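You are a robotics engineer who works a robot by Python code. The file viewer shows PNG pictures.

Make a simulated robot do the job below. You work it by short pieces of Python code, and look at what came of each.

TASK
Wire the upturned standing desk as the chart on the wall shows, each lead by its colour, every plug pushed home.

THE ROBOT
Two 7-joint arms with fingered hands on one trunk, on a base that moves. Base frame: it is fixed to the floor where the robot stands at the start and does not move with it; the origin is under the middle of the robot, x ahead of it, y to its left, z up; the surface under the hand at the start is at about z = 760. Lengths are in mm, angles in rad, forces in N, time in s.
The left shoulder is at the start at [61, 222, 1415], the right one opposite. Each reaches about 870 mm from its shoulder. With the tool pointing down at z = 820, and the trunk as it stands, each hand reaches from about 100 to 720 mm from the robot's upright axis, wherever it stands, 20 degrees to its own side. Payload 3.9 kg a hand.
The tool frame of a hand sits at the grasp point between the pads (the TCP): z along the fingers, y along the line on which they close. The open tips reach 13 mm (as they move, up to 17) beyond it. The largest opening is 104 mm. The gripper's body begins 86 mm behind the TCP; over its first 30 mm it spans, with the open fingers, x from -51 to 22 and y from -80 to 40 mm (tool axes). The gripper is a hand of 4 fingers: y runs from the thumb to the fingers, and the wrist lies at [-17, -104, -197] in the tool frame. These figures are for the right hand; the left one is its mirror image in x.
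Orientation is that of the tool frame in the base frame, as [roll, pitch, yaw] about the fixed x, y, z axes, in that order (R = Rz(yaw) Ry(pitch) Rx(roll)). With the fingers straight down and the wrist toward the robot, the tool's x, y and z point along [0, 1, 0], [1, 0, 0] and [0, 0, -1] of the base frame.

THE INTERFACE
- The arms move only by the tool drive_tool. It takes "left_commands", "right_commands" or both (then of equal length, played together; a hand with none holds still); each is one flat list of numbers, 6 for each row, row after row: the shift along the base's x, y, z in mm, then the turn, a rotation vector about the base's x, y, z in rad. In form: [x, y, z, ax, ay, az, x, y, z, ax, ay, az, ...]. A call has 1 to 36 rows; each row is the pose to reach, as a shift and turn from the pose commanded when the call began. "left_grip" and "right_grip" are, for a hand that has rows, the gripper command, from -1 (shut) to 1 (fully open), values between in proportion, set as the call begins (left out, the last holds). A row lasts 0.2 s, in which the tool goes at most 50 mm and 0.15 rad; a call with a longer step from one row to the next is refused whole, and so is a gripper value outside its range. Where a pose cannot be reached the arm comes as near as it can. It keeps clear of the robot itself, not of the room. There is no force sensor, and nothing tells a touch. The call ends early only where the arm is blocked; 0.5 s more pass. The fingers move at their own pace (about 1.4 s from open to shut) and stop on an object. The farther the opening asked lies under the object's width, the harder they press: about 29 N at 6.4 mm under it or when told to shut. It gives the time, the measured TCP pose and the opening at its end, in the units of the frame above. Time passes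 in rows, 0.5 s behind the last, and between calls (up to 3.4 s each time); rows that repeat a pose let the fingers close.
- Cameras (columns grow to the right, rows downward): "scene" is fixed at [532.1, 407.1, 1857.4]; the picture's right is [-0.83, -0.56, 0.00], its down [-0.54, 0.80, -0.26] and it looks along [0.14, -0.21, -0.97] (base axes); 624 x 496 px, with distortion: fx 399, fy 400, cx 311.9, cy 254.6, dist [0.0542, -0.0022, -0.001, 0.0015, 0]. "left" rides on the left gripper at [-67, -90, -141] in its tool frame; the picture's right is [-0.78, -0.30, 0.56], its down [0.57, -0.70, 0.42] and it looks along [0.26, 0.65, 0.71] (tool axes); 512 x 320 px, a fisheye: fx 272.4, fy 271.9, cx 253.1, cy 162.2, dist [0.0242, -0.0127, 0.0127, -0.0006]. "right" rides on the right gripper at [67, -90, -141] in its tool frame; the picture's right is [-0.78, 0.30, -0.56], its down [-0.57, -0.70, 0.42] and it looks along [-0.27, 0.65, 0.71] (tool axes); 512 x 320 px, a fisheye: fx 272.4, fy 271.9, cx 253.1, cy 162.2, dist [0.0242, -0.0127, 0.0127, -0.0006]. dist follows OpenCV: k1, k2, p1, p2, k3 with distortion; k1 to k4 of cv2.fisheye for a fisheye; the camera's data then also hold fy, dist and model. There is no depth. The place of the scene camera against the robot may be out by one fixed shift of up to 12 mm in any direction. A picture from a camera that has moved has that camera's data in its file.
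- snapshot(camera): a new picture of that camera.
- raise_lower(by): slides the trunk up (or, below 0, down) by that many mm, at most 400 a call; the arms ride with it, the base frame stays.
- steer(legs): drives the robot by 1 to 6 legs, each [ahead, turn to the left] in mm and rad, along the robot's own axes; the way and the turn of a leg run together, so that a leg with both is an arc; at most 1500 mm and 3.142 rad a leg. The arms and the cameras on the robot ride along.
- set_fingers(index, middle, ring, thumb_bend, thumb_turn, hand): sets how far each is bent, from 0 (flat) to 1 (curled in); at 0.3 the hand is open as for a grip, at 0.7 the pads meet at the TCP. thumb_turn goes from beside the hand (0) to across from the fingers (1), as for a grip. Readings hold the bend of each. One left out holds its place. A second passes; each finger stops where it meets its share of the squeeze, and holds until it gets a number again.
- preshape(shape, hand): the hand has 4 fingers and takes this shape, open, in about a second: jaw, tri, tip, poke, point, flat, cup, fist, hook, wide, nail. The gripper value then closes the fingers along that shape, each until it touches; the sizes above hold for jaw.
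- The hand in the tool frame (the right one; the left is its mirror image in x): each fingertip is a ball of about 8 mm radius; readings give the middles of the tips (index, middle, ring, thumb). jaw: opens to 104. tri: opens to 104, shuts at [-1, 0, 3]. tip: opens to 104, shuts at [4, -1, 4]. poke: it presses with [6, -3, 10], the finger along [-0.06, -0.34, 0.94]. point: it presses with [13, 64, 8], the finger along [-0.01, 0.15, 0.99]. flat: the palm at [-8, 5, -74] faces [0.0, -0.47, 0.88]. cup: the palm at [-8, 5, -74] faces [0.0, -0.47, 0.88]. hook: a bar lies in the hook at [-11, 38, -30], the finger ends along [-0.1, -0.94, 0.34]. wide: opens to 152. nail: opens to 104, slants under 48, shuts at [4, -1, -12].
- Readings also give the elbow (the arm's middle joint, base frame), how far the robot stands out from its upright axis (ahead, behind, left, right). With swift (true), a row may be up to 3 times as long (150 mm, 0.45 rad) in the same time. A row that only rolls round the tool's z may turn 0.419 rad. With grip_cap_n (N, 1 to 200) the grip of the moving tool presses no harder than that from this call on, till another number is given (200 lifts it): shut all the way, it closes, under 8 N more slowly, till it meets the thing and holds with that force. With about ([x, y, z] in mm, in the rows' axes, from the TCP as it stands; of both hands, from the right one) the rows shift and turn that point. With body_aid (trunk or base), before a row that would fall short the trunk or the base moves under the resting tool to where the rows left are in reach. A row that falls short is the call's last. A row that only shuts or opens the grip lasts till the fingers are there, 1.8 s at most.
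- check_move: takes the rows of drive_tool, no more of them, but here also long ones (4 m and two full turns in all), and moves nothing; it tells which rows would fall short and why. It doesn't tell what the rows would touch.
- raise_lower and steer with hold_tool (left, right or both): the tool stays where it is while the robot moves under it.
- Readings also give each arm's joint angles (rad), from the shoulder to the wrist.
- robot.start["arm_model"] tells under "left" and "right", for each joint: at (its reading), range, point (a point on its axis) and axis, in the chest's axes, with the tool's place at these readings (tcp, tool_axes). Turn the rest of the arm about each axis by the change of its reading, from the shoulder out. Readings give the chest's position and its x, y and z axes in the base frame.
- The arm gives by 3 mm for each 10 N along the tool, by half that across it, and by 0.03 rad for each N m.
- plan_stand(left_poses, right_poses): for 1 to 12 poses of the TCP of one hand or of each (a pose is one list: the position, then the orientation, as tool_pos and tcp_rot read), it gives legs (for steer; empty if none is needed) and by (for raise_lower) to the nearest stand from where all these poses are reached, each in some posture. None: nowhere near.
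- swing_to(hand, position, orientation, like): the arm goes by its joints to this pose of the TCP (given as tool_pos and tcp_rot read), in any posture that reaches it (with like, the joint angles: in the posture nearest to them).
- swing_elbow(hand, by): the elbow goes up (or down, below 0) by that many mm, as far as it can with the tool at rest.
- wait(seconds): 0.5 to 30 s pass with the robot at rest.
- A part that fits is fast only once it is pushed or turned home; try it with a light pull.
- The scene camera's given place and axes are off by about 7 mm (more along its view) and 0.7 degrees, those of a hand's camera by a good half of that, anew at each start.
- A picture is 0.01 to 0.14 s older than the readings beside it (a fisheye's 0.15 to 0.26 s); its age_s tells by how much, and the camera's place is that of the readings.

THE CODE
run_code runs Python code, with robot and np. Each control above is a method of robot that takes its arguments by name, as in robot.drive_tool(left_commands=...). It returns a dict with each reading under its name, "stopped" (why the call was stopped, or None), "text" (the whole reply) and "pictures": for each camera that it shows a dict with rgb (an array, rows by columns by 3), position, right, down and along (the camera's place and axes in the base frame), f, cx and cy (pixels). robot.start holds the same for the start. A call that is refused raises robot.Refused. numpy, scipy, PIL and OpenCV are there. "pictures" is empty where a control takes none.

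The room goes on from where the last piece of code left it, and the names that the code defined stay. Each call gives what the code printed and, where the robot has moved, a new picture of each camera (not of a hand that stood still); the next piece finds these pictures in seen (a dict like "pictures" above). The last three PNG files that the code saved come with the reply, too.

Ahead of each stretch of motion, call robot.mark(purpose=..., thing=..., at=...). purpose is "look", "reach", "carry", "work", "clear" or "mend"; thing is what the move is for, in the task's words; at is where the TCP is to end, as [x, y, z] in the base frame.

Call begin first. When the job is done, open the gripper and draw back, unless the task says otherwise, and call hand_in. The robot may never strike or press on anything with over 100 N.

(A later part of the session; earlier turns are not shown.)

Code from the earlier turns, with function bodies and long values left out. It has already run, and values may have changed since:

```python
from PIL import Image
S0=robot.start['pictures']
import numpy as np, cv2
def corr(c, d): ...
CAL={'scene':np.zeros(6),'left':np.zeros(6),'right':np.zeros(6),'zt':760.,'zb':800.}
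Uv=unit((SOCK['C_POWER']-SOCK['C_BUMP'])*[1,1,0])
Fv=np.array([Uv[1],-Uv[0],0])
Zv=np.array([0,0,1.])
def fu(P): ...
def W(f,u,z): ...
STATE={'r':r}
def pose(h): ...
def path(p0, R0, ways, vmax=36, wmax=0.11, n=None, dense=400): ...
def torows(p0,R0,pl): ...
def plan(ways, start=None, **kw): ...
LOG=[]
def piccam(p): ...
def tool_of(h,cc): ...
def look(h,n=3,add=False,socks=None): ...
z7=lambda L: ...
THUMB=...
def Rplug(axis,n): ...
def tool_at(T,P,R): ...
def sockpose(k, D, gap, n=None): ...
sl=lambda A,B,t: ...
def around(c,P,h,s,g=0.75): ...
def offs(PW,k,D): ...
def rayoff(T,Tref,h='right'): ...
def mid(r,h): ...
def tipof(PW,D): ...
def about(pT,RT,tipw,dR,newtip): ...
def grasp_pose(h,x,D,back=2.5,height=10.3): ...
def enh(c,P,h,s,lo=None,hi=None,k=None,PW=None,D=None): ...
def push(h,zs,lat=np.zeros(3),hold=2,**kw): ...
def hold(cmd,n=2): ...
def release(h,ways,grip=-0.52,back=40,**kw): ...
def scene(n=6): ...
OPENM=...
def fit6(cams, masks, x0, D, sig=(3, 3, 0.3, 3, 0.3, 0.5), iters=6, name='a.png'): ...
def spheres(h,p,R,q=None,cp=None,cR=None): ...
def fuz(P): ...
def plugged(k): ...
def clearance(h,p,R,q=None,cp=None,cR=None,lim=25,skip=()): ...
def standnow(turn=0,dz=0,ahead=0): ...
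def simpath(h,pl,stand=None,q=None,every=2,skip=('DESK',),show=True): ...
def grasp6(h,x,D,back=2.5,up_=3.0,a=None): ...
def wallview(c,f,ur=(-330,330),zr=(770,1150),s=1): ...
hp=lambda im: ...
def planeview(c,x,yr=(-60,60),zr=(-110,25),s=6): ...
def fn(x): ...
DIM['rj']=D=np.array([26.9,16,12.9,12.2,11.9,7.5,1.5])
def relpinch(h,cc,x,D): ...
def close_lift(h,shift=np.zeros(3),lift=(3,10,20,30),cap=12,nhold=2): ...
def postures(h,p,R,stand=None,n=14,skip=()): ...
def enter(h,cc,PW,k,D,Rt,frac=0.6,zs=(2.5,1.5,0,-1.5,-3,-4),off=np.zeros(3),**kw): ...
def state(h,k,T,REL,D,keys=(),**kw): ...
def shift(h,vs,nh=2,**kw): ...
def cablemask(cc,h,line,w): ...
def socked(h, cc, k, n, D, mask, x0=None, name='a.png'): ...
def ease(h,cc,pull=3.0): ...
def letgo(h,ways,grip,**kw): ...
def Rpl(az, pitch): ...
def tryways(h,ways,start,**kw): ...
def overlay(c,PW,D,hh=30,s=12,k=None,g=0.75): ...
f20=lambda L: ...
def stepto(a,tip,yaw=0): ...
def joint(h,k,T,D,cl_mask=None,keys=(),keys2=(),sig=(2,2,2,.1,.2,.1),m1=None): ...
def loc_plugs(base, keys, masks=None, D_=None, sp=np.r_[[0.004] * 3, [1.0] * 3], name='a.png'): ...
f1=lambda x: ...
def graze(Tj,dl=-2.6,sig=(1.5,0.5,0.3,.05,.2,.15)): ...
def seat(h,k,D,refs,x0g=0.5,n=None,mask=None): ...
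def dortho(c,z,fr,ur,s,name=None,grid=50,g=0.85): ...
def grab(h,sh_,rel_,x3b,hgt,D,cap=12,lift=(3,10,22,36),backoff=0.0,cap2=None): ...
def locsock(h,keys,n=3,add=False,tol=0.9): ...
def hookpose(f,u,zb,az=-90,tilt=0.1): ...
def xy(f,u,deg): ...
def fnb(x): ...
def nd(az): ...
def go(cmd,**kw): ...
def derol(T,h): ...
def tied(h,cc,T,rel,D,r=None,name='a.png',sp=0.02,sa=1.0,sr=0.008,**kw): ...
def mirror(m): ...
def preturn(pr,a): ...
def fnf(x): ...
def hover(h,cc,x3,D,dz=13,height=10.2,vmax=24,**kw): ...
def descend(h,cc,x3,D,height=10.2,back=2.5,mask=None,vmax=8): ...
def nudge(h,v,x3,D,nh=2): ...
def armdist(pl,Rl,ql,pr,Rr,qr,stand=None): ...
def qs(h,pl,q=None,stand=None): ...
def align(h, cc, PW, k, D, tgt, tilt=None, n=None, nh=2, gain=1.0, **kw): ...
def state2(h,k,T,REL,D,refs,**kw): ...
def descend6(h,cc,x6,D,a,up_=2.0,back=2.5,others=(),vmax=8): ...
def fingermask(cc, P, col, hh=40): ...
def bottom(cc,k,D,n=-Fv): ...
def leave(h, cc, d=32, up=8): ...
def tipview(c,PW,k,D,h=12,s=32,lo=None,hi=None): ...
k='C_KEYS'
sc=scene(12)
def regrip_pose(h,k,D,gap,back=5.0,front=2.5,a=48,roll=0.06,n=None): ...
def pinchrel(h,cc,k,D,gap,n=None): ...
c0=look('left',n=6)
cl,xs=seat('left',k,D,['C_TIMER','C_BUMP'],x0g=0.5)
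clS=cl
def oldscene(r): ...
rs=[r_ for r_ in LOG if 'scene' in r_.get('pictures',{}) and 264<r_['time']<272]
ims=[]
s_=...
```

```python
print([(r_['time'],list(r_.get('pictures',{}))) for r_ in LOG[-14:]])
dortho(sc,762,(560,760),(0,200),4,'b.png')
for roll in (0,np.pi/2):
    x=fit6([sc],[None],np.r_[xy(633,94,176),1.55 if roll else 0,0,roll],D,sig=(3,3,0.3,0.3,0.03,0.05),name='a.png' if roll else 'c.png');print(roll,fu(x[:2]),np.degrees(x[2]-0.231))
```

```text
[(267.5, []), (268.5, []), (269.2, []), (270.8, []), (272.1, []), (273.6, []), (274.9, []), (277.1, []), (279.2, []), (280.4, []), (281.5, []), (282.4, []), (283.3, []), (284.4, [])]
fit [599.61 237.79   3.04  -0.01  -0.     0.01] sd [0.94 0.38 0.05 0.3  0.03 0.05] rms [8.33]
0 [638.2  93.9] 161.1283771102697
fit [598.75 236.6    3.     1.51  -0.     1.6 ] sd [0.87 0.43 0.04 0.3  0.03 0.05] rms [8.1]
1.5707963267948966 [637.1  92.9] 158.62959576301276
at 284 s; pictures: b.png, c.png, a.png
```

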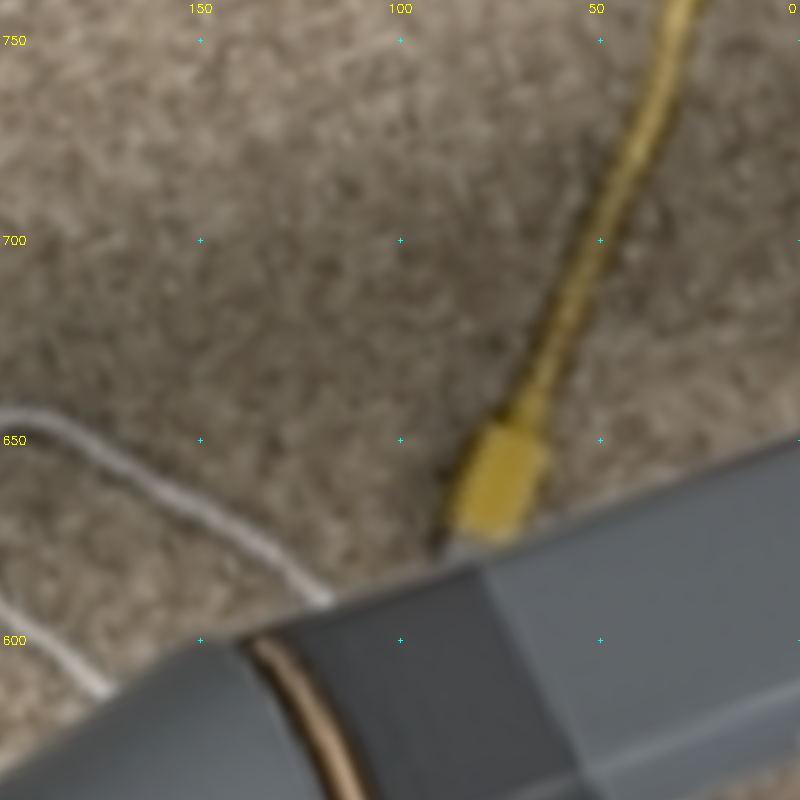

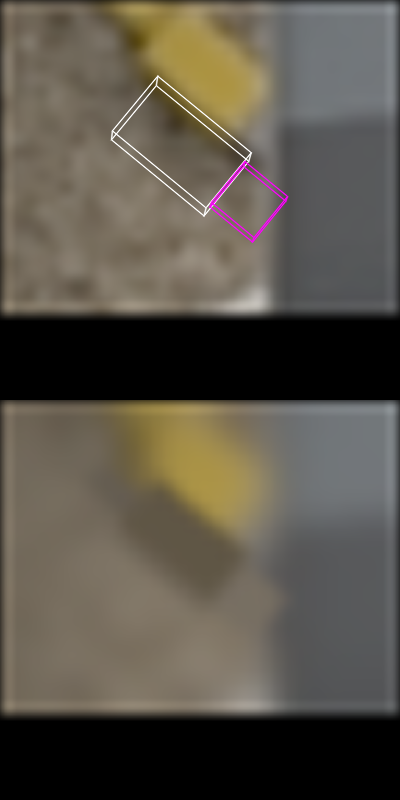

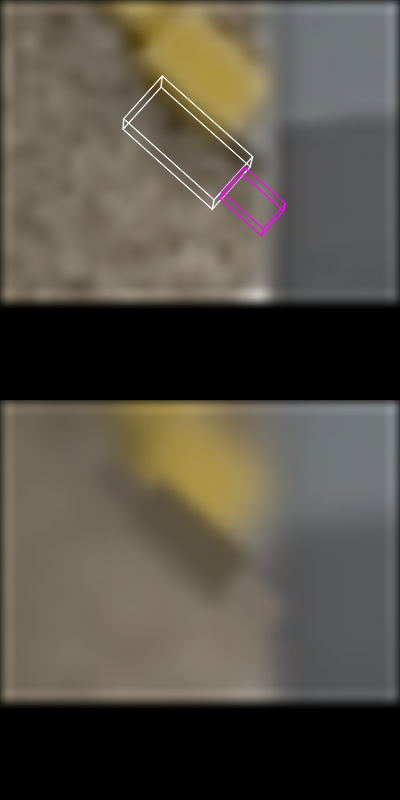

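```python
for roll in (0,np.pi/2):
    x=fit6([sc],[None],np.r_[xy(639,76,160),1.55 if roll else 0,0,roll],D,sig=(3,3,0.3,0.3,0.03,0.05),name=None);print(roll,fu(x[:2]),np.degrees(x[2]-0.231))
    if not roll: Y2=x[:3]
A45=np.radians(47)
pb,Rb,Tb=grasp6('left',np.r_[Y2,0,0,0],D,back=4.0,up_=9.8-D[2]/2,a=A45)
postures('left',pb,Rb,n=16)
p2,R2,w0=leave('left',clS,d=30,up=10);stL=STATE['cmd']
wL=[w0,(W(760,-110,890),sl(R2,Rb,0.3)),(W(670,40,850),sl(R2,Rb,0.9)),(pb+Zv*40,Rb),(pb+Zv*16,Rb)]
plL=path(p2,R2,wL,vmax=40,wmax=0.12);simpath('left',plL,every=2)
pl=[(p2,R2),(p2-Uv*1,R2)]+plL;cmd=hold({'left_commands':torows(*stL,pl)},2);print(robot.check_move(**cmd)['text'][:250])
```

```text
fit [604.04 220.26   2.99   0.01   0.01   0.02] sd [0.29 0.21 0.02 0.3  0.03 0.04] rms [8.57]
0 [638.5  75.8] 158.03877409177656
fit [603.99 220.62   2.98   1.52   0.01   1.5 ] sd [0.31 0.2  0.02 0.29 0.03 0.03] rms [8.13]
1.5707963267948966 [638.5  76.2] 157.40332130009625
[0.34, 0.66, -0.35, 1.49, 1.54, -1.87, -0.68] [494.0, 283.0, 970.0] {'SUPPLY': ('wrist', 39), 'DESK': ('ring1', -2), 'Q_S_DESK': ('j6', 36)}
[0.36, 0.71, -0.41, 1.49, 1.61, -1.82, -0.68] [500.0, 291.0, 981.0] {'SUPPLY': ('wrist', 39), 'DESK': ('ring1', -2), 'Q_S_DESK': ('j6', 36)}
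[0.44, 0.84, -0.58, 1.49, 1.75, -1.7, -0.7] [517.0, 308.0, 1009.0] {'SUPPLY': ('wrist', 39), 'DESK': ('ring1', -2), 'Q_S_DESK': ('j6', 36)}
[0.44, 0.84, -0.59, 1.49, 1.76, -1.69, -0.7] [519.0, 309.0, 1010.0] {'SUPPLY': ('wrist', 39), 'DESK': ('ring1', -2), 'Q_S_DESK': ('j6', 36)}
[0.54, 0.94, -0.77, 1.49, 1.89, -1.58, -0.73] [536.0, 317.0, 1039.0] {'SUPPLY': ('wrist', 39), 'DESK': ('ring1', -2), 'Q_S_DESK': ('j6', 36)}
[0.56, 0.96, -0.8, 1.49, 1.92, -1.56, -0.73] [539.0, 318.0, 1044.0] {'SUPPLY': ('wrist', 39), 'DESK': ('ring1', -2), 'Q_S_DESK': ('j6', 36)}
[0.58, 0.97, -0.84, 1.49, 1.94, -1.54, -0.74] [542.0, 318.0, 1050.0] {'SUPPLY': ('wrist', 39), 'DESK': ('ring1', -2), 'Q_S_DESK': ('j6', 36)}
[0.89, 1.08, -1.3, 1.47, 2.24, -1.34, -0.86] [577.0, 310.0, 1111.0] {'SUPPLY': ('wrist', 39), 'DESK': ('ring1', -2), 'Q_S_DESK': ('j6', 36)}
[1.14, 1.07, -1.67, 1.43, 2.47, -1.23, -0.99] [600.0, 286.0, 1151.0] {'SUPPLY': ('wrist', 39), 'DESK': ('ring1', -2), 'Q_S_DESK': ('j6', 36)}
[0.68, 0.98, -1.14, 1.12, -1.05, 1.5, 2.01] [554.0, 310.0, 1060.0] {'SUPPLY': ('j6', 34), 'DESK': ('ring1', -2), 'P_S_DESK': ('j6', 14), 'Q_S_DESK': ('j6', -3)}
[0.77, 1.02, -1.31, 1.14, -0.93, 1.43, 1.98] [564.0, 309.0, 1078.0] {'SUPPLY': ('j6', 35), 'DESK': ('ring1', -2), 'P_S_DESK': ('j6', 15), 'Q_S_DESK': ('j6', -1)}
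[1.05, 1.06, -1.8, 1.19, -0.58, 1.29, 1.84] [591.0, 294.0, 1127.0] {'SUPPLY': ('wrist', 39), 'DESK': ('ring1', -2), 'P_S_DESK': ('j6', 23), 'Q_S_DESK': ('j6', 7)}
[1.1, 1.05, -1.89, 1.2, -0.52, 1.26, 1.81] [595.0, 290.0, 1135.0] {'SUPPLY': ('wrist', 39), 'DESK': ('ring1', -2), 'P_S_DESK': ('j6', 24), 'Q_S_DESK': ('j6', 9)}
0 [ 833. -161.  829.] [ 0.48  0.66 -0.96  1.62 -0.29 -0.48  0.33] e 0 elb [515. 258. 975.] {'CONTROL': ('th1', 19), 'P_C_TIMER': ('th1', 8), 'Q_C_TIMER': ('th1', 13), 'P_C_BUMP': ('idx1', 13), 'Q_C_BUMP': ('idx2', 16), 'P_C_KEYS': ('idx1', 0), 'Q_C_KEYS': ('idx1', 5)}
2 [ 796. -147.  868.] [ 0.61  0.88 -1.06  1.91  0.1  -0.65  0.27] e 0 elb [ 545.  295. 1030.] {}
4 [ 769. -120.  888.] [ 0.77  1.08 -1.11  2.07  0.6  -0.68  0.17] e 0 elb [ 563.  322. 1095.] {}
6 [744. -91. 889.] [ 0.9   1.21 -1.16  2.11  1.1  -0.69 -0.03] e 0 elb [ 568.  335. 1141.] {}
8 [724. -58. 884.] [ 0.96  1.27 -1.14  2.06  1.58 -0.79 -0.31] e 0 elb [ 567.  340. 1161.] {}
10 [704. -20. 874.] [ 0.94  1.27 -1.1   1.94  1.9  -0.99 -0.51] e 0 elb [ 566.  341. 1159.] {}
12 [683.  20. 859.] [ 0.9   1.23 -1.08  1.79  2.08 -1.21 -0.63] e 0 elb [ 566.  339. 1147.] {}
14 [652.  65. 827.] [ 0.82  1.19 -1.09  1.66  2.17 -1.38 -0.72] e 0 elb [ 562.  338. 1125.] {}
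16 [647.  73. 784.] [ 0.77  1.09 -1.11  1.52  2.14 -1.42 -0.78] e 0 elb [ 564.  322. 1097.] {}
every row is in reach
left fingertips at the last pose, as now bent (base frame): [[604.0, 206.0, 785.0], [659.0, 219.0, 820.0], [678.0, 223.0, 813.0], [615.0, 229.0, 782.0]]
at 284 s; pictures: scene
```

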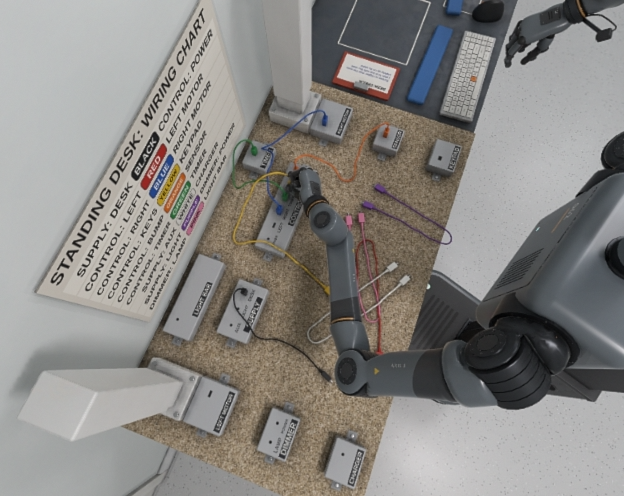

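```python
A51=np.radians(51)
pb,Rb,Tb=grasp6('left',np.r_[Y2,0,0,0],D,back=4.0,up_=9.8-D[2]/2,a=A51);print(clearance('left',pb,Rb))
p3=p2-Uv*1.5;wL=[(w0[0]-Uv*1.5,w0[1]),(W(760,-110,890),sl(R2,Rb,0.3)),(W(670,40,855),sl(R2,Rb,0.9)),(pb+Zv*44,Rb),(pb+Zv*20,Rb)]
plL=path(p3,R2,wL,vmax=40,wmax=0.12);pl=[(p2,R2),(p3,R2)]+plL
robot.mark(purpose='reach',thing='yellow lead, second plug',at=[float(v) for v in pb])
r=go(hold({'left_commands':torows(*stL,pl)},2),left_grip=-0.57)
cl=look('left');sc=scene()
for roll in (0,np.pi/2):
    x=fit6([cl],[OPENM['left']],np.r_[Y2,1.55 if roll else 0,0,roll],D,sig=(3,3,0.3,0.5,0.08,0.05),name='a.png' if roll else 'c.png');print(roll,fu(x[:2]),np.degrees(x[2]-0.231))
Image.fromarray(around(cl,np.r_[Y2[:2],765],50,8)).save('b.png')
```

```text
{'DESK': ('th1', 1)}
t 288.7 stopped None chest [188.4, 21.2, 1181.9] base [189.0, 19.2, -0.08]
left [611.2, 218.5, 790.8] [645.   72.5] [-2.981, 0.661, 0.145] open 23.3 q [0.817, 1.164, -1.18, 1.614, 2.169, -1.314, -0.813] elbow [470.5, 451.7, 1117.7] tips [-8.3, 18.1, 4.2] [-0.2, -19.9, 2.4]
left matches 302 med 0.09 d [ 0.0008  0.006  -0.0029 -0.9831  1.587  -1.9105]
fit [604.94 219.94   3.03  -0.76   0.09   0.05] sd [0.12 0.13 0.01 0.28 0.01 0.02] rms [11.67]
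0 [639.3  75.3] 160.51393817374145
fit [605.92 219.79   3.05   1.16   0.12   1.63] sd [0.13 0.15 0.01 0.34 0.01 0.01] rms [12.6]
1.5707963267948966 [640.2  74.9] 161.44889552584348
at 289 s; pictures: scene, left, c.png, a.png, b.png
```

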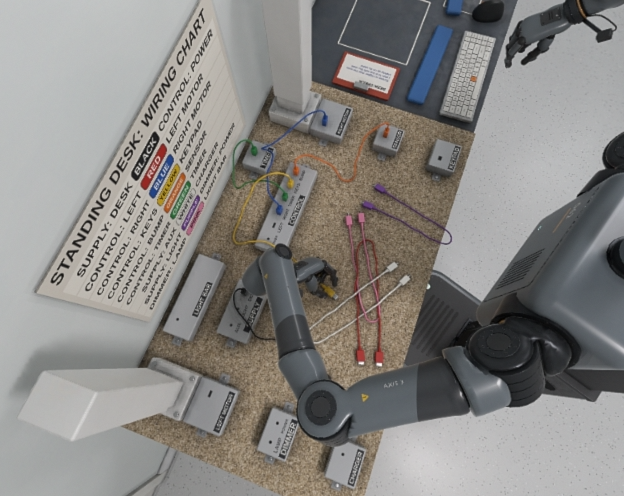

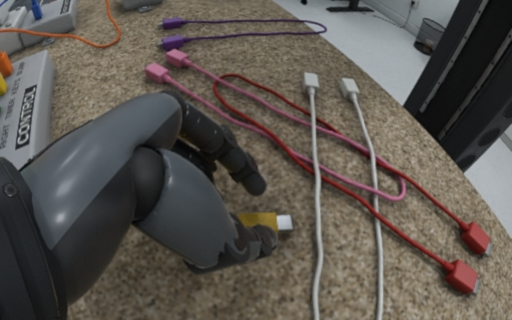

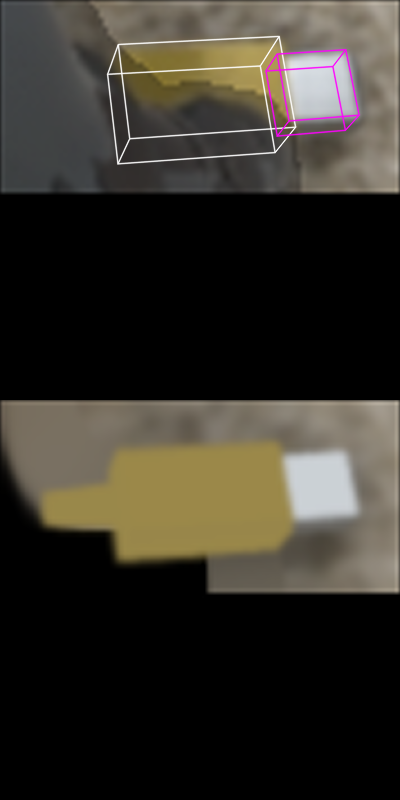

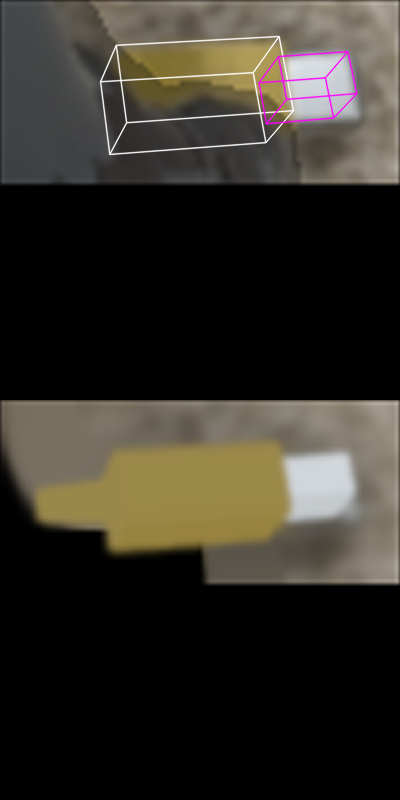

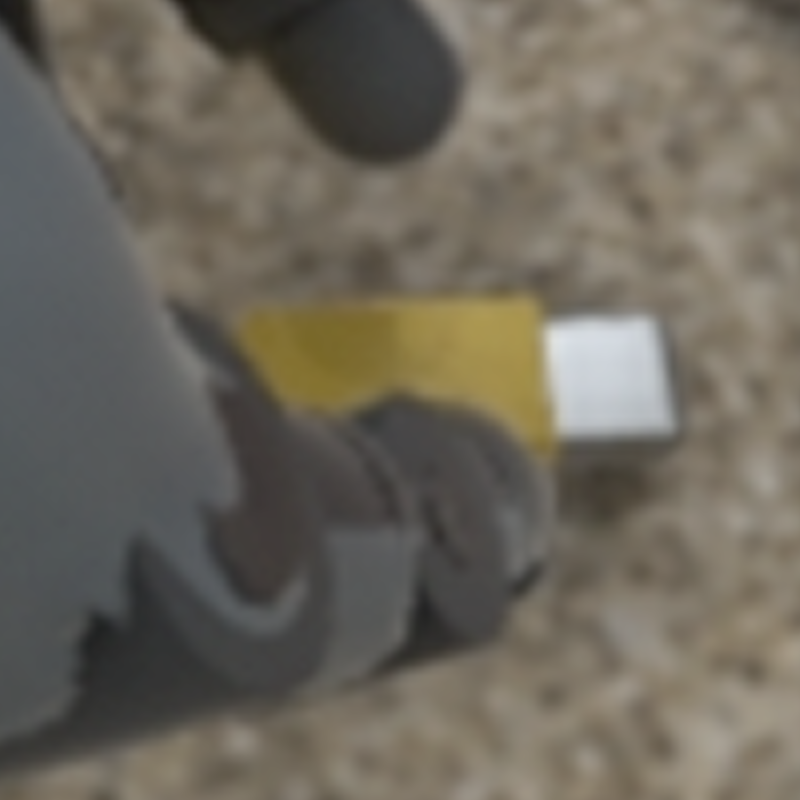

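```python
HEAP=[cl]
x6=fit6([cl,sc],[OPENM['left'],None],np.r_[Y2,0,0,0],D,sig=(3,3,0.3,0.5,0.04,0.03),name=None)
x6[3]=max(0,13.5*x6[4]);x6[5]=0;print(x6)
cl,xb,TL,sh_,rel_=descend6('left',cl,x6,D,A51-x6[4],up_=9.8-D[2]/2-x6[3],back=4.0)
HEAP.append(cl)
```

```text
fit [604.9  219.96   3.03  -0.81   0.09   0.02] sd [0.11 0.12 0.01 0.26 0.01 0.02] rms [11.74, 9.1]
[604.89996526 219.96342746   3.0263974    1.16063076   0.08597265   0.        ]
t 290.2 stopped None chest [188.1, 20.9, 1182.0] base [189.0, 19.2, -0.08]
left [614.5, 218.9, 770.1] [648.3  72.1] [-2.983, 0.659, 0.175] open 23.5 q [0.791, 1.126, -1.182, 1.555, 2.155, -1.292, -0.831] elbow [474.5, 449.6, 1107.8] tips [-8.3, 18.1, 4.2] [-0.7, -20.0, 2.9]
left matches 269 med 0.08 d [ 0.0002  0.0018 -0.002  -0.6937  1.4875 -1.0405]
fit [605.63 220.24   3.01   0.13   0.09  -0.05] sd [0.07 0.09 0.   0.16 0.01 0.01] rms [7.61]
pinch rel plug [-4.4  -0.99  4.24] height 11.23 ball line [-0.01   0.999  0.051]
at 290 s; pictures: scene, left, a.png, b.png
```

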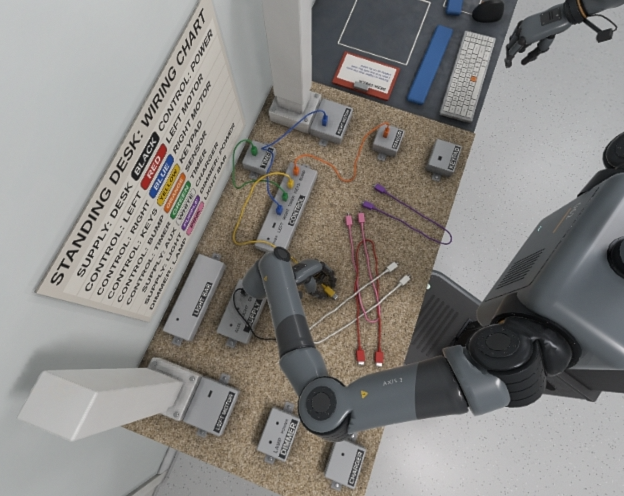

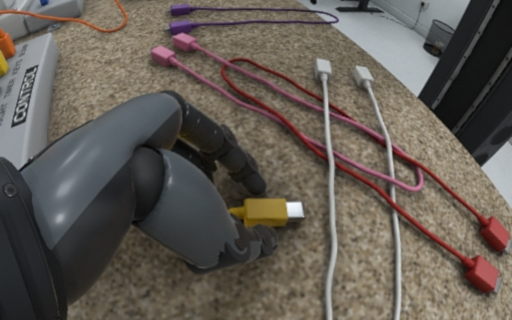

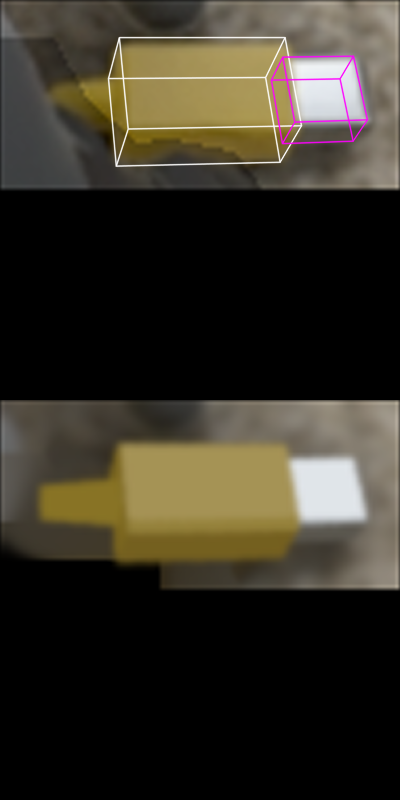

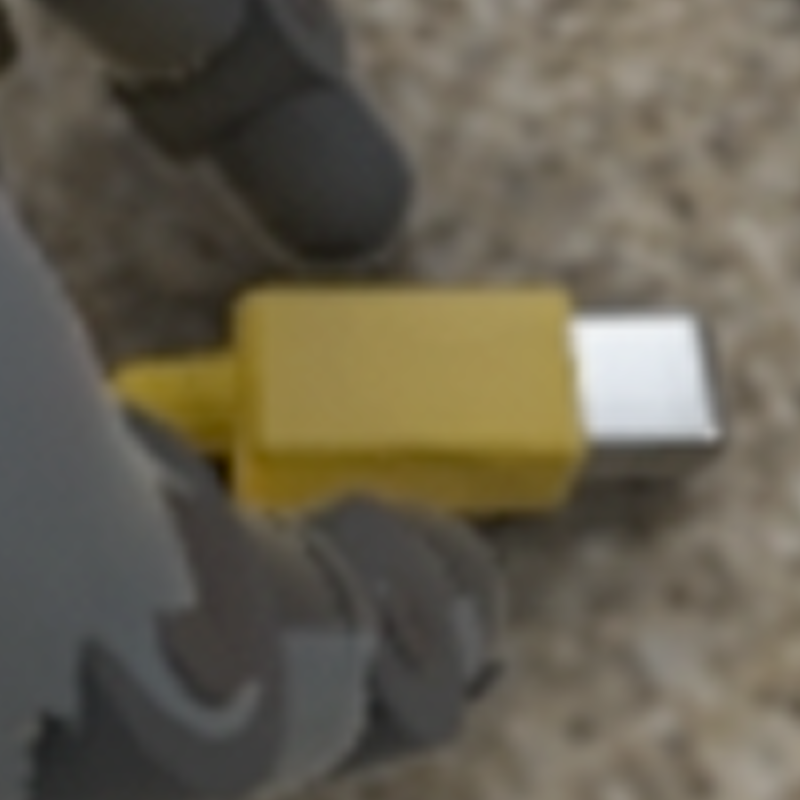

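```python
robot.mark(purpose='carry',thing='yellow lead, second plug',at=[float(v) for v in pose('left')[0]+Zv*36])
r=grab('left',sh_,np.array([-2.5,rel_[1],11.23-D[2]/2]),xb,9.6,D,cap=15,backoff=6)
cl=look('left');HEAP.append(cl);RELL=(4.0,0.3,-3.0);TL,PW=tied('left',cl,TL,RELL,D,sp=0.08)
print(np.round(fuz(PW[0]),1),np.round(fuz(PW[1].T),3),'angle',np.degrees(np.arccos(TL[1][2,0])))
Image.fromarray(around(cl,PW[0],60,7)).save('b.png')
```

```text
t 290.6 stopped None chest [187.2, 21.1, 1181.6] base [189.0, 19.2, -0.08]
left [615.1, 217.1, 769.6] [648.5  70.2] [-2.98, 0.658, 0.175] open 23.4 q [0.792, 1.122, -1.182, 1.553, 2.154, -1.292, -0.827] elbow [473.6, 444.9, 1109.0] tips [-8.5, 17.3, 4.5] [-1.6, -21.0, 3.0]
t 292.8 stopped None chest [187.9, 23.0, 1181.7] base [189.0, 19.2, -0.08]
left [623.2, 218.5, 802.0] [656.7  69.7] [-2.983, 0.659, 0.175] open 4.6 q [0.819, 1.171, -1.147, 1.606, 2.178, -1.328, -0.784] elbow [468.0, 453.7, 1120.7] tips [-8.7, 10.9, 4.4] [2.9, -15.1, 3.2]
left matches 306 med 0.1 d [-0.0012  0.0023 -0.0013 -1.0705  1.3344 -0.7467]
in hand change [-0.943 -0.925 -0.411  0.005  0.079 -0.06 ] sd [0.106 0.115 0.182 0.008 0.016 0.01 ] rms [9.9]
rel [ 3.35 -0.45 -3.16]
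[649.9  75.8 798.1] [[-0.9    0.403 -0.164]
 [-0.408 -0.913 -0.005]
 [-0.151  0.063  0.986]] angle 42.04400535962801
at 293 s; pictures: scene, left, a.png, b.png
```

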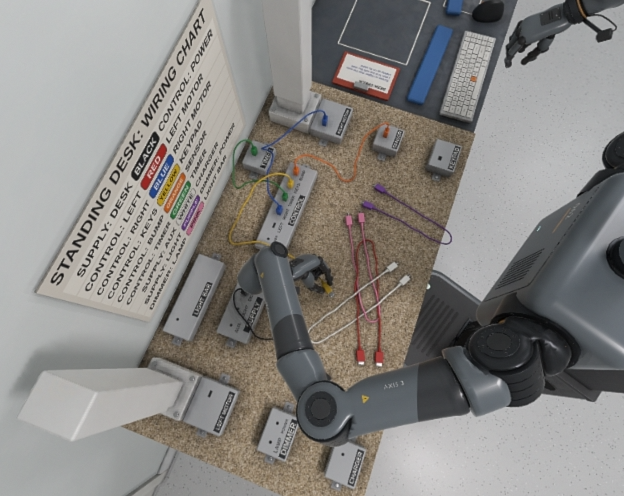

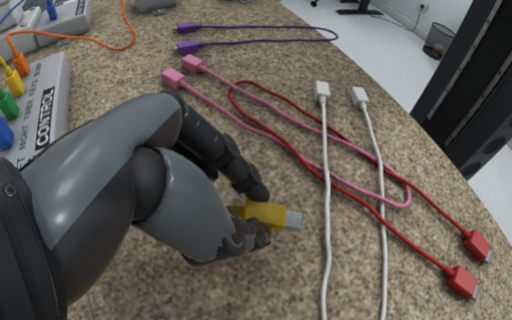

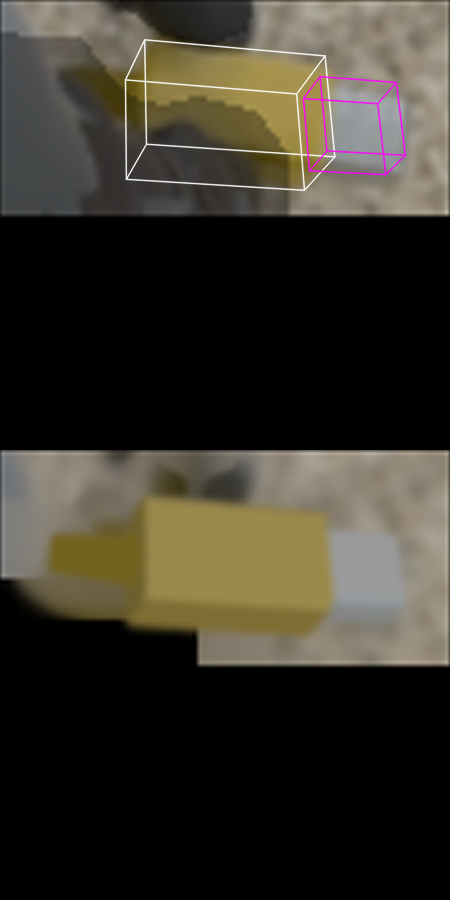

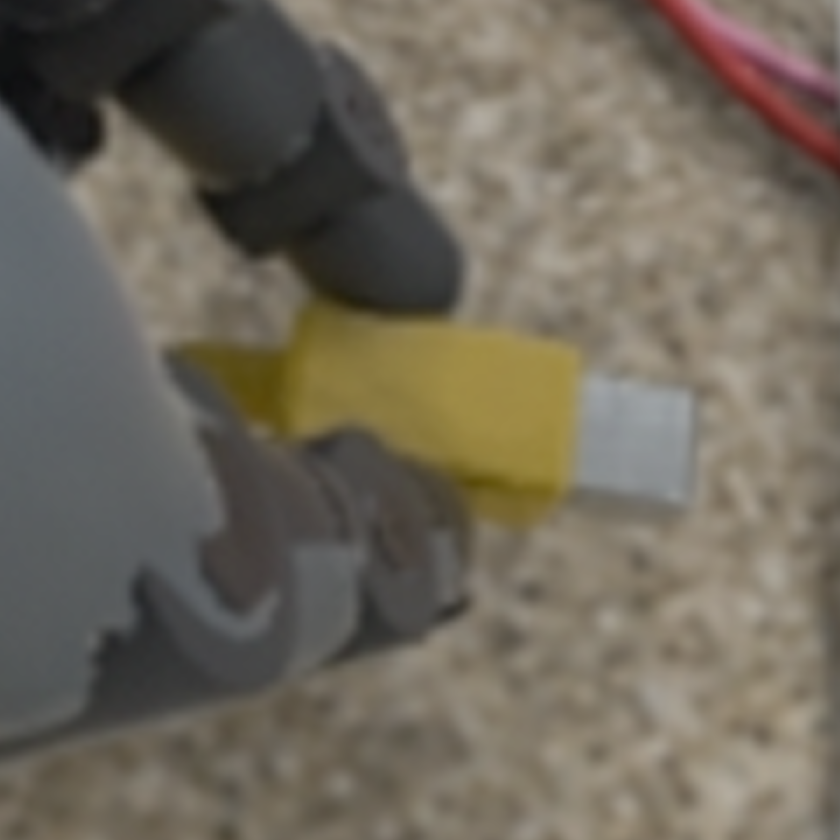

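```python
sc=scene(8)
for i in range(2):
    TL,PW=tied('left',cl,TL,RELL,D,sp=0.15,sa=2,iters=8);print(np.round(fuz(PW[0]),1),np.round(fuz(PW[1].T),3),'angle',np.degrees(np.arccos(TL[1][2,0])))
print(STATE['r']['left_fingertips'],[k_ for k_ in STATE['r'] if 'left' in k_]);print(STATE['r']['text'][:1500])
Image.fromarray(np.hstack([around(sc,PW[0]+PW[1][:,0]*6,14,20,0.6),overlay(sc,PW,D,14,20,g=0.6)])).save('b.png')
```

```text
in hand change [-0.445 -0.31  -0.3    0.006 -0.058 -0.131] sd [0.092 0.101 0.159 0.007 0.011 0.007] rms [11.0]
rel [ 3.33  0.42 -3.5 ]
[649.6  75.5 797.9] [[-0.847  0.521 -0.104]
 [-0.522 -0.853 -0.024]
 [-0.101  0.034  0.994]] angle 46.5725108148539
in hand change [-0.762 -0.013 -0.143  0.004 -0.002 -0.006] sd [0.067 0.11  0.167 0.007 0.011 0.006] rms [11.4]
rel [ 3.23  0.29 -3.15]
[649.7  75.6 798.3] [[-0.844  0.526 -0.102]
 [-0.527 -0.849 -0.019]
 [-0.097  0.038  0.995]] angle 46.76519784394448
[[-8.7, 10.9, 4.4], [10.8, -2.7, -55.4], [30.2, -6.2, -64.1], [2.9, -15.1, 3.2]] ['left_tool_pos', 'left_tcp_rot', 'left_opening', 'left_shape', 'left_bend', 'left_fingertips', 'left_joint angles', 'left_elbow', "left joints allow a turn about the tool's z of", 'trunk travel left (down, up)']
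time: 292.8
left_tool_pos: [623.2, 218.5, 802.0]
left_tcp_rot: [-2.983, 0.659, 0.175]
left_opening: 4.6
left_shape: tip
left_bend: [0.66, 1.0, 1.0, 0.67, 1.0]
left_fingertips: [[-8.7, 10.9, 4.4], [10.8, -2.7, -55.4], [30.2, -6.2, -64.1], [2.9, -15.1, 3.2]]
left_joint angles: [0.819, 1.171, -1.147, 1.606, 2.178, -1.328, -0.784]
left_elbow: [468.0, 453.7, 1120.7]
right_tool_pos: [527.4, -538.0, 938.7]
right_tcp_rot: [3.123, 0.01, 2.149]
right_opening: 26.2
right_shape: tip
right_bend: [0.61, 0.93, 0.95, 0.6, 1.0]
right_fingertips: [[7.9, 19.8, 3.8], [-11.1, -3.9, -45.9], [-29.8, -7.2, -53.9], [0.0, -22.1, 2.4]]
right_joint angles: [0.794, 2.192, -1.312, 1.848, 2.759, -0.759, -1.349]
right_elbow: [190.6, -460.9, 1320.1]
left joints allow a turn about the tool's z of: [1.396, -4.014]
trunk travel left (down, up): [-633.0, 307.0]
robot x, y, heading: [189.0, 19.2, -0.08]
stands out: [587.0, 239.0, 521.0, 664.0]
chest position: [187.9, 23.0, 1181.7]
chest axes: [[0.9963, -0.0859, -0.0001], [0.0859, 0.9963, 0.0], [0.0001, 0.0, 1.0]]
at 293 s; pictures: a.png, b.png
```

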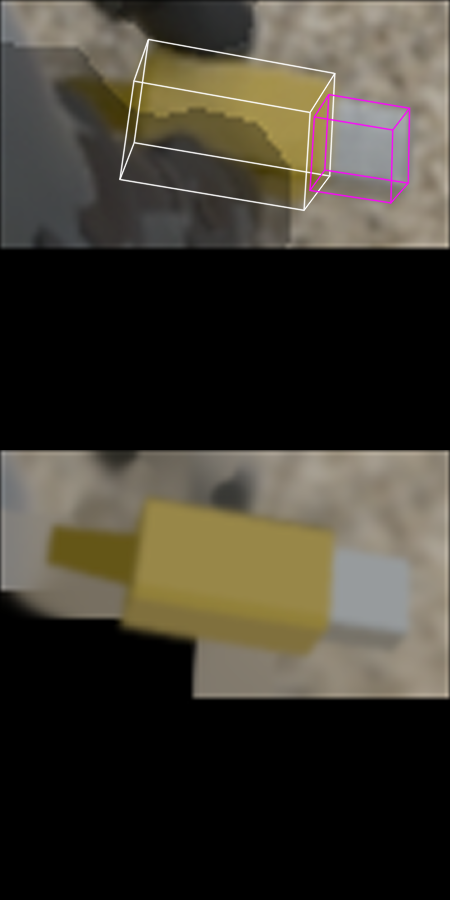

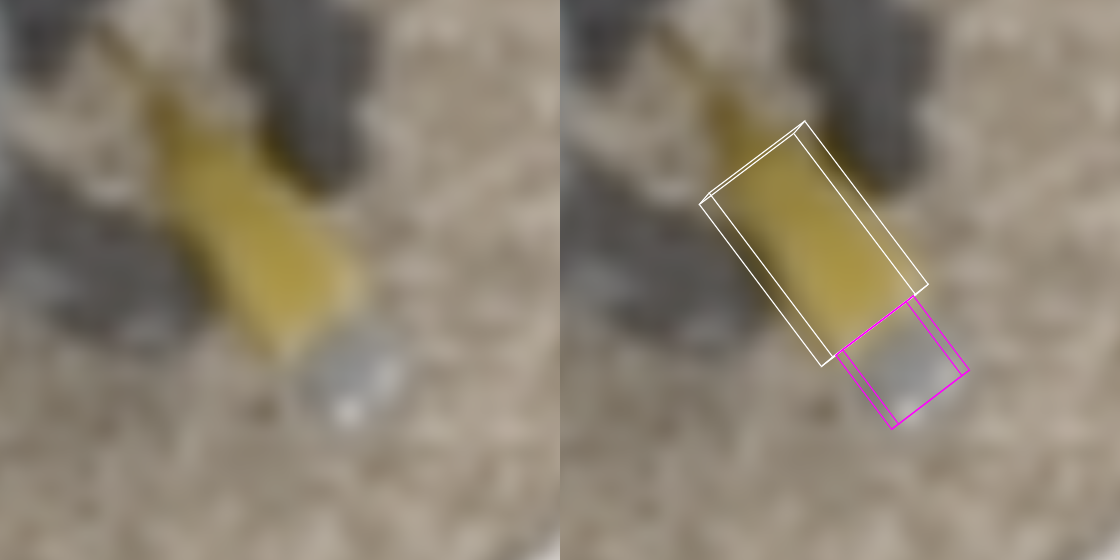

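```python
RELL=(3.3,0.3,-3.2);k='KEYPAD';stL=tool_of('left',cl);pg,Rg=tool_at(TL,*sockpose(k,D,10))
wL=[tool_at(TL,W(700,50,930),Rpl(165,25)),tool_at(TL,W(760,-30,1150),Rpl(178,55)),tool_at(TL,W(720,-190,1220),Rpl(180,72)),tool_at(TL,W(590,-380,1080),Rpl(180,85)),tool_at(TL,W(500,-400,920),Rpl(180,90)),(pg+Zv*25,Rg),(pg,Rg)]
plL=path(*stL,wL,vmax=45,wmax=0.13);print(len(plL));q=simpath('left',plL,every=2);print(tryways('left',wL,stL,vmax=45,wmax=0.13))
qb=np.array(STATE['r']['right_joint angles']);print(min(armdist(*a,q_,*pose('right'),qb) for a,q_ in zip(plL,qs('left',plL))))
ph,Rh=tool_at(TL,*sockpose(k,D,-D[3]));print(np.round(fuz(ph+Rh@np.array([-67,-90,-141.]))))
```

```text
28
0 [663.  69. 820.] [ 0.79  1.21 -1.08  1.66  2.17 -1.31 -0.75] e 0 elb [ 556.  345. 1128.] {}
2 [691.  58. 891.] [ 0.78  1.41 -0.94  1.85  2.22 -1.15 -0.66] e 0 elb [ 532.  378. 1170.] {}
4 [717.  41. 969.] [ 0.79  1.56 -0.81  2.    2.22 -1.   -0.54] e 0 elb [ 510.  396. 1209.] {}
6 [ 743.   19. 1049.] [ 0.88  1.62 -0.71  2.07  2.15 -0.95 -0.39] e 0 elb [ 505.  397. 1232.] {}
8 [ 761.  -11. 1127.] [ 1.01  1.61 -0.66  2.12  1.97 -0.92 -0.18] e 0 elb [ 510.  391. 1244.] {}
10 [ 753.  -66. 1188.] [ 1.16  1.52 -0.69  2.22  1.63 -0.92  0.13] e 0 elb [ 533.  371. 1248.] {}
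12 [ 733. -143. 1221.] [ 1.35  1.28 -0.8   2.22  1.3  -1.04  0.37] e 0 elb [ 582.  315. 1246.] {}
14 [ 707. -224. 1224.] [ 1.48  1.02 -0.96  2.18  0.99 -1.14  0.56] e 0 elb [ 616.  241. 1248.] {}
16 [ 668. -293. 1190.] [ 1.54  0.79 -1.12  2.12  0.73 -1.21  0.73] e 0 elb [ 630.  173. 1239.] {}
18 [ 625. -348. 1140.] [ 1.57  0.56 -1.29  2.05  0.5  -1.28  0.87] e 0 elb [ 628.  109. 1222.] {}
20 [ 580. -384. 1077.] [ 1.56  0.36 -1.45  1.96  0.29 -1.35  1.01] e 0 elb [ 614.   56. 1197.] {}
22 [ 535. -397. 1005.] [ 1.5   0.19 -1.61  1.88  0.13 -1.42  1.13] e 0 elb [ 595.   19. 1162.] {}
24 [ 496. -400.  928.] [ 1.41  0.03 -1.78  1.75 -0.01 -1.47  1.24] e 0 elb [ 568.   -7. 1121.] {}
26 [ 473. -398.  856.] [ 1.29 -0.08 -1.91  1.6  -0.12 -1.46  1.32] e 0 elb [ 542.  -15. 1078.] {}
27 [ 473. -398.  839.] [ 1.24 -0.09 -1.93  1.55 -0.15 -1.44  1.33] e 0 elb [ 537.  -13. 1067.] {}
(29, 'every row is in reach')
(165, 'j6', 'upper')
[ 313. -317.  838.]
at 293 s; pictures: scene
```

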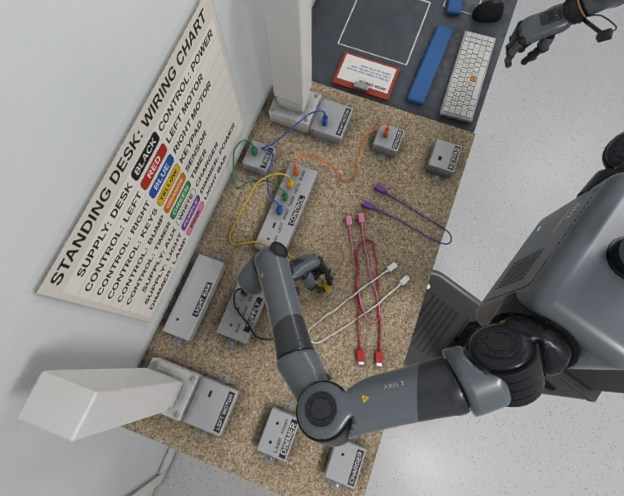

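```python
wL=[tool_at(TL,W(700,50,930),Rpl(165,25)),tool_at(TL,W(760,-30,1140),Rpl(178,55)),tool_at(TL,W(725,-190,1200),Rpl(180,72)),tool_at(TL,W(595,-370,1050),Rpl(180,85)),tool_at(TL,W(510,-400,915),Rpl(180,90)),(pg+Zv*22,Rg)]
robot.mark(purpose='carry',thing='yellow lead, second plug, to KEYPAD',at=[float(v) for v in pg])
r=go(hold(plan({'left':wL},start={'left':stL},vmax=42,wmax=0.13),2));STATE['cmd']=wL[-1]
cl,TL,PW=state('left',k,TL,RELL,D,keys=['KEYPAD'],sp=0.15)
sc=scene();dortho(sc,780,(380,1030),(-520,120),1.6,'a.png')
```

```text
t 299.0 stopped None chest [188.3, 21.1, 1180.0] base [189.0, 19.2, -0.08]
left [549.9, -282.7, 858.5] [ 470.4 -401.3] [2.639, -0.677, 0.718] open 3.0 q [1.197, -0.072, -1.861, 1.583, -0.192, -1.449, 1.232] elbow [525.5, 118.3, 1057.8] tips [-8.3, 9.7, 5.3] [2.9, -15.1, 3.2]
{'KEYPAD': ([-0.11, 0.3], [0.15, 0.2], 3.4)}
left matches 19 med 0.16 d [-0.0033  0.0028  0.0002  0.2919 -0.5671  0.2673]
lag (tool - command) [-2.55 -3.63 -4.3 ] [ 0.002  0.    -0.003]
in hand change [ 0.092  0.332 -0.028  0.004 -0.081  0.003] sd [0.063 0.109 0.169 0.008 0.011 0.006] rms [12.1]
rel [ 3.12  0.61 -3.49]
TIP [-4.18 -3.42 27.22] [-0.081 -0.001  0.003]
at 300 s; pictures: scene, left, b.png, a.png
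```

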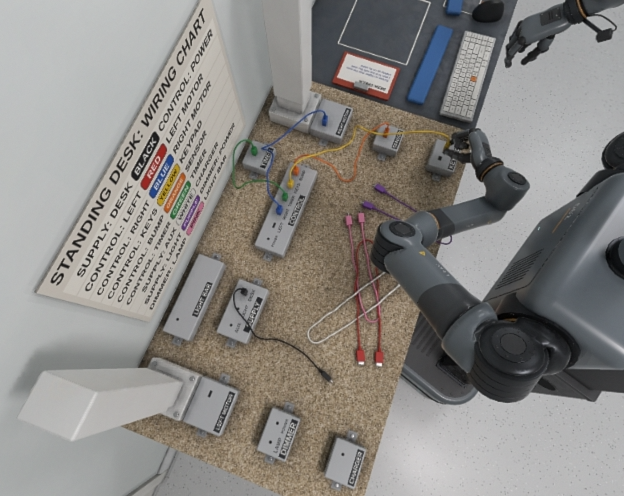

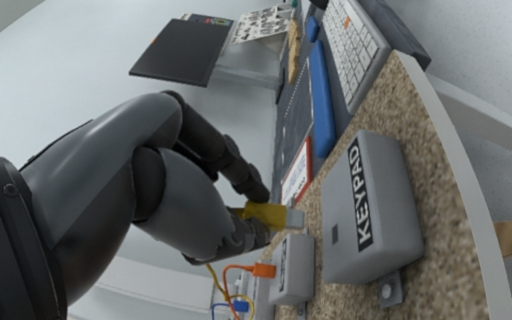

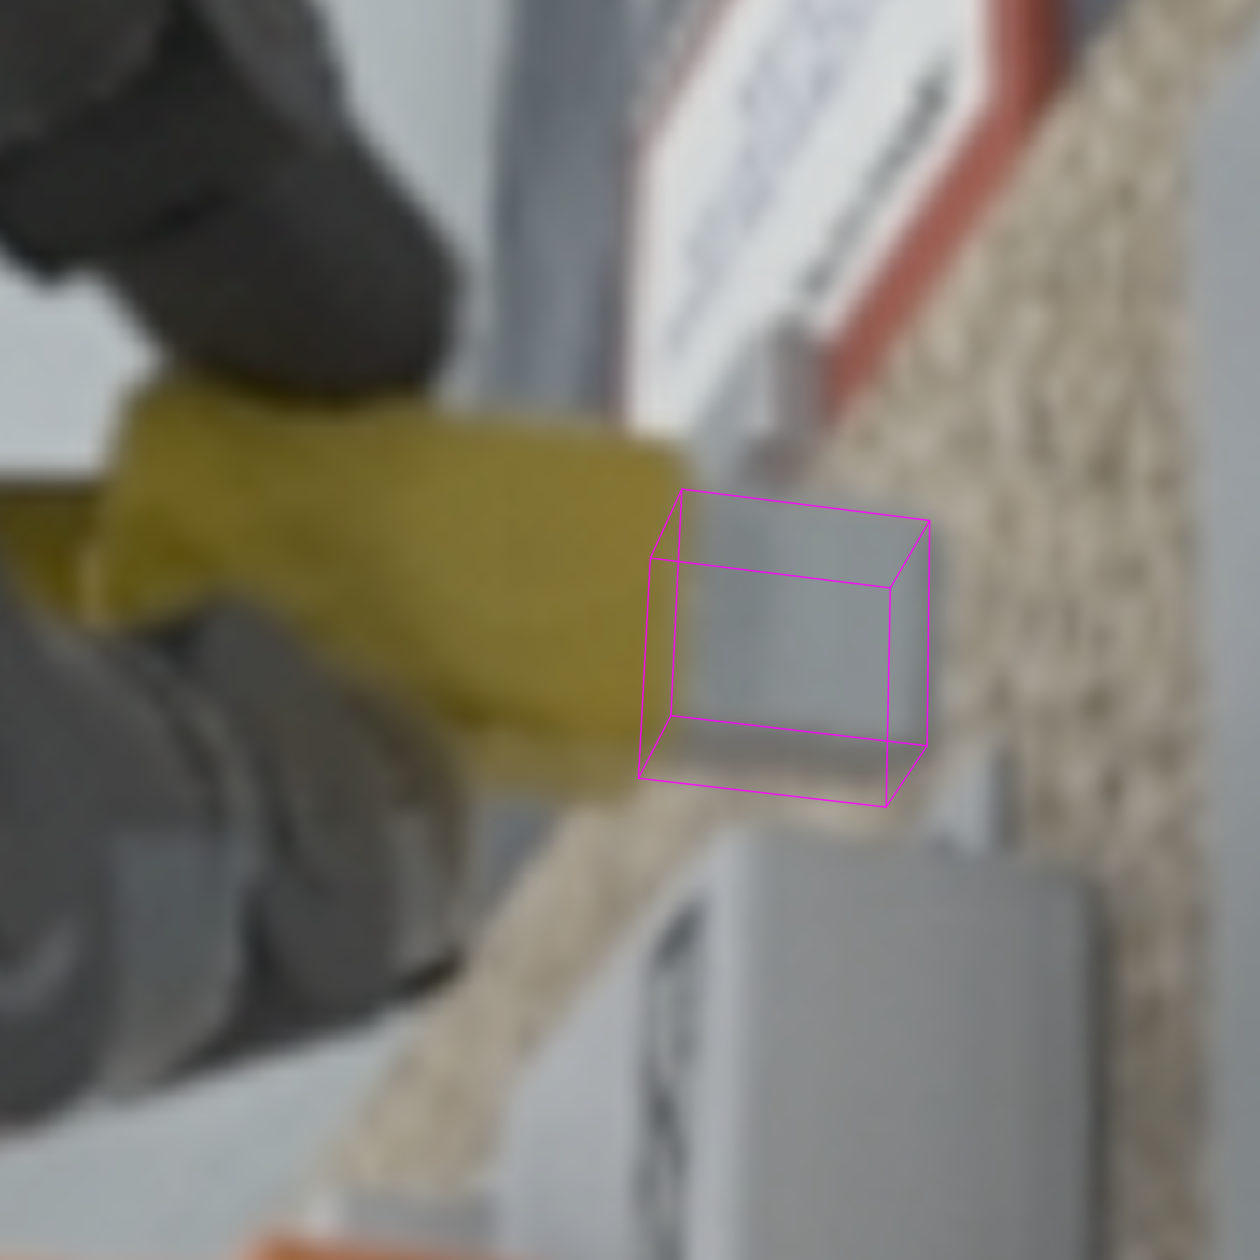

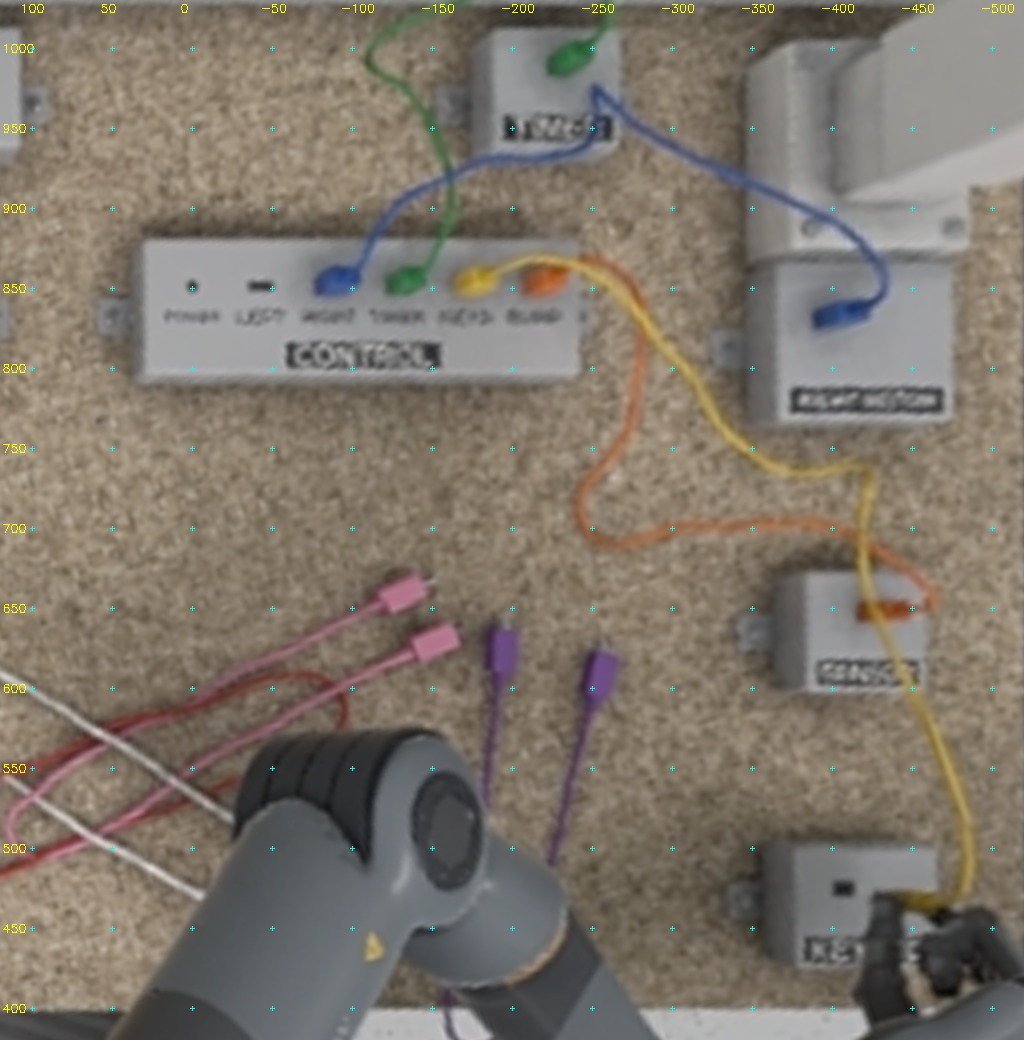

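```python
cr=locsock('right',['KEYPAD'],n=8);cl=locsock('left',['KEYPAD'],n=6,add=False)
Image.fromarray(np.hstack([around(cr,PW[0]+PW[1][:,0]*6,24,14),overlay(cr,PW,D,24,14)])).save('b.png')
Image.fromarray(np.hstack([around(sc,PW[0]+PW[1][:,0]*6,14,24),overlay(sc,PW,D,14,24)])).save('c.png')
T_,PW_=tied('left',cl,TL,RELL,D,sp=0.15,sa=2,sr=0.05);print('TIP',*offs(PW_,k,D))
```

```text
{'KEYPAD': ([-0.13, -0.15], [0.34, -0.04], 3.6)}
right matches 175 med 0.08 d [-0.0008 -0.0004 -0.0018  0.2142  0.143  -0.5693]
{'KEYPAD': ([0.0, 0.09], [0.07, -0.0], 3.4)}
left matches 15 med 0.11 d [-0.0025  0.0033  0.0002  0.8425 -0.789   0.1346]
in hand change [-0.209  0.292 -0.179  0.093 -0.001  0.008] sd [0.05  0.1   0.168 0.021 0.009 0.005] rms [10.5]
rel [ 3.09  0.25 -3.42]
TIP [-4.78 -3.89 26.81] [-0.083 -0.009  0.11 ]
at 300 s; pictures: b.png, c.png, a.png
```

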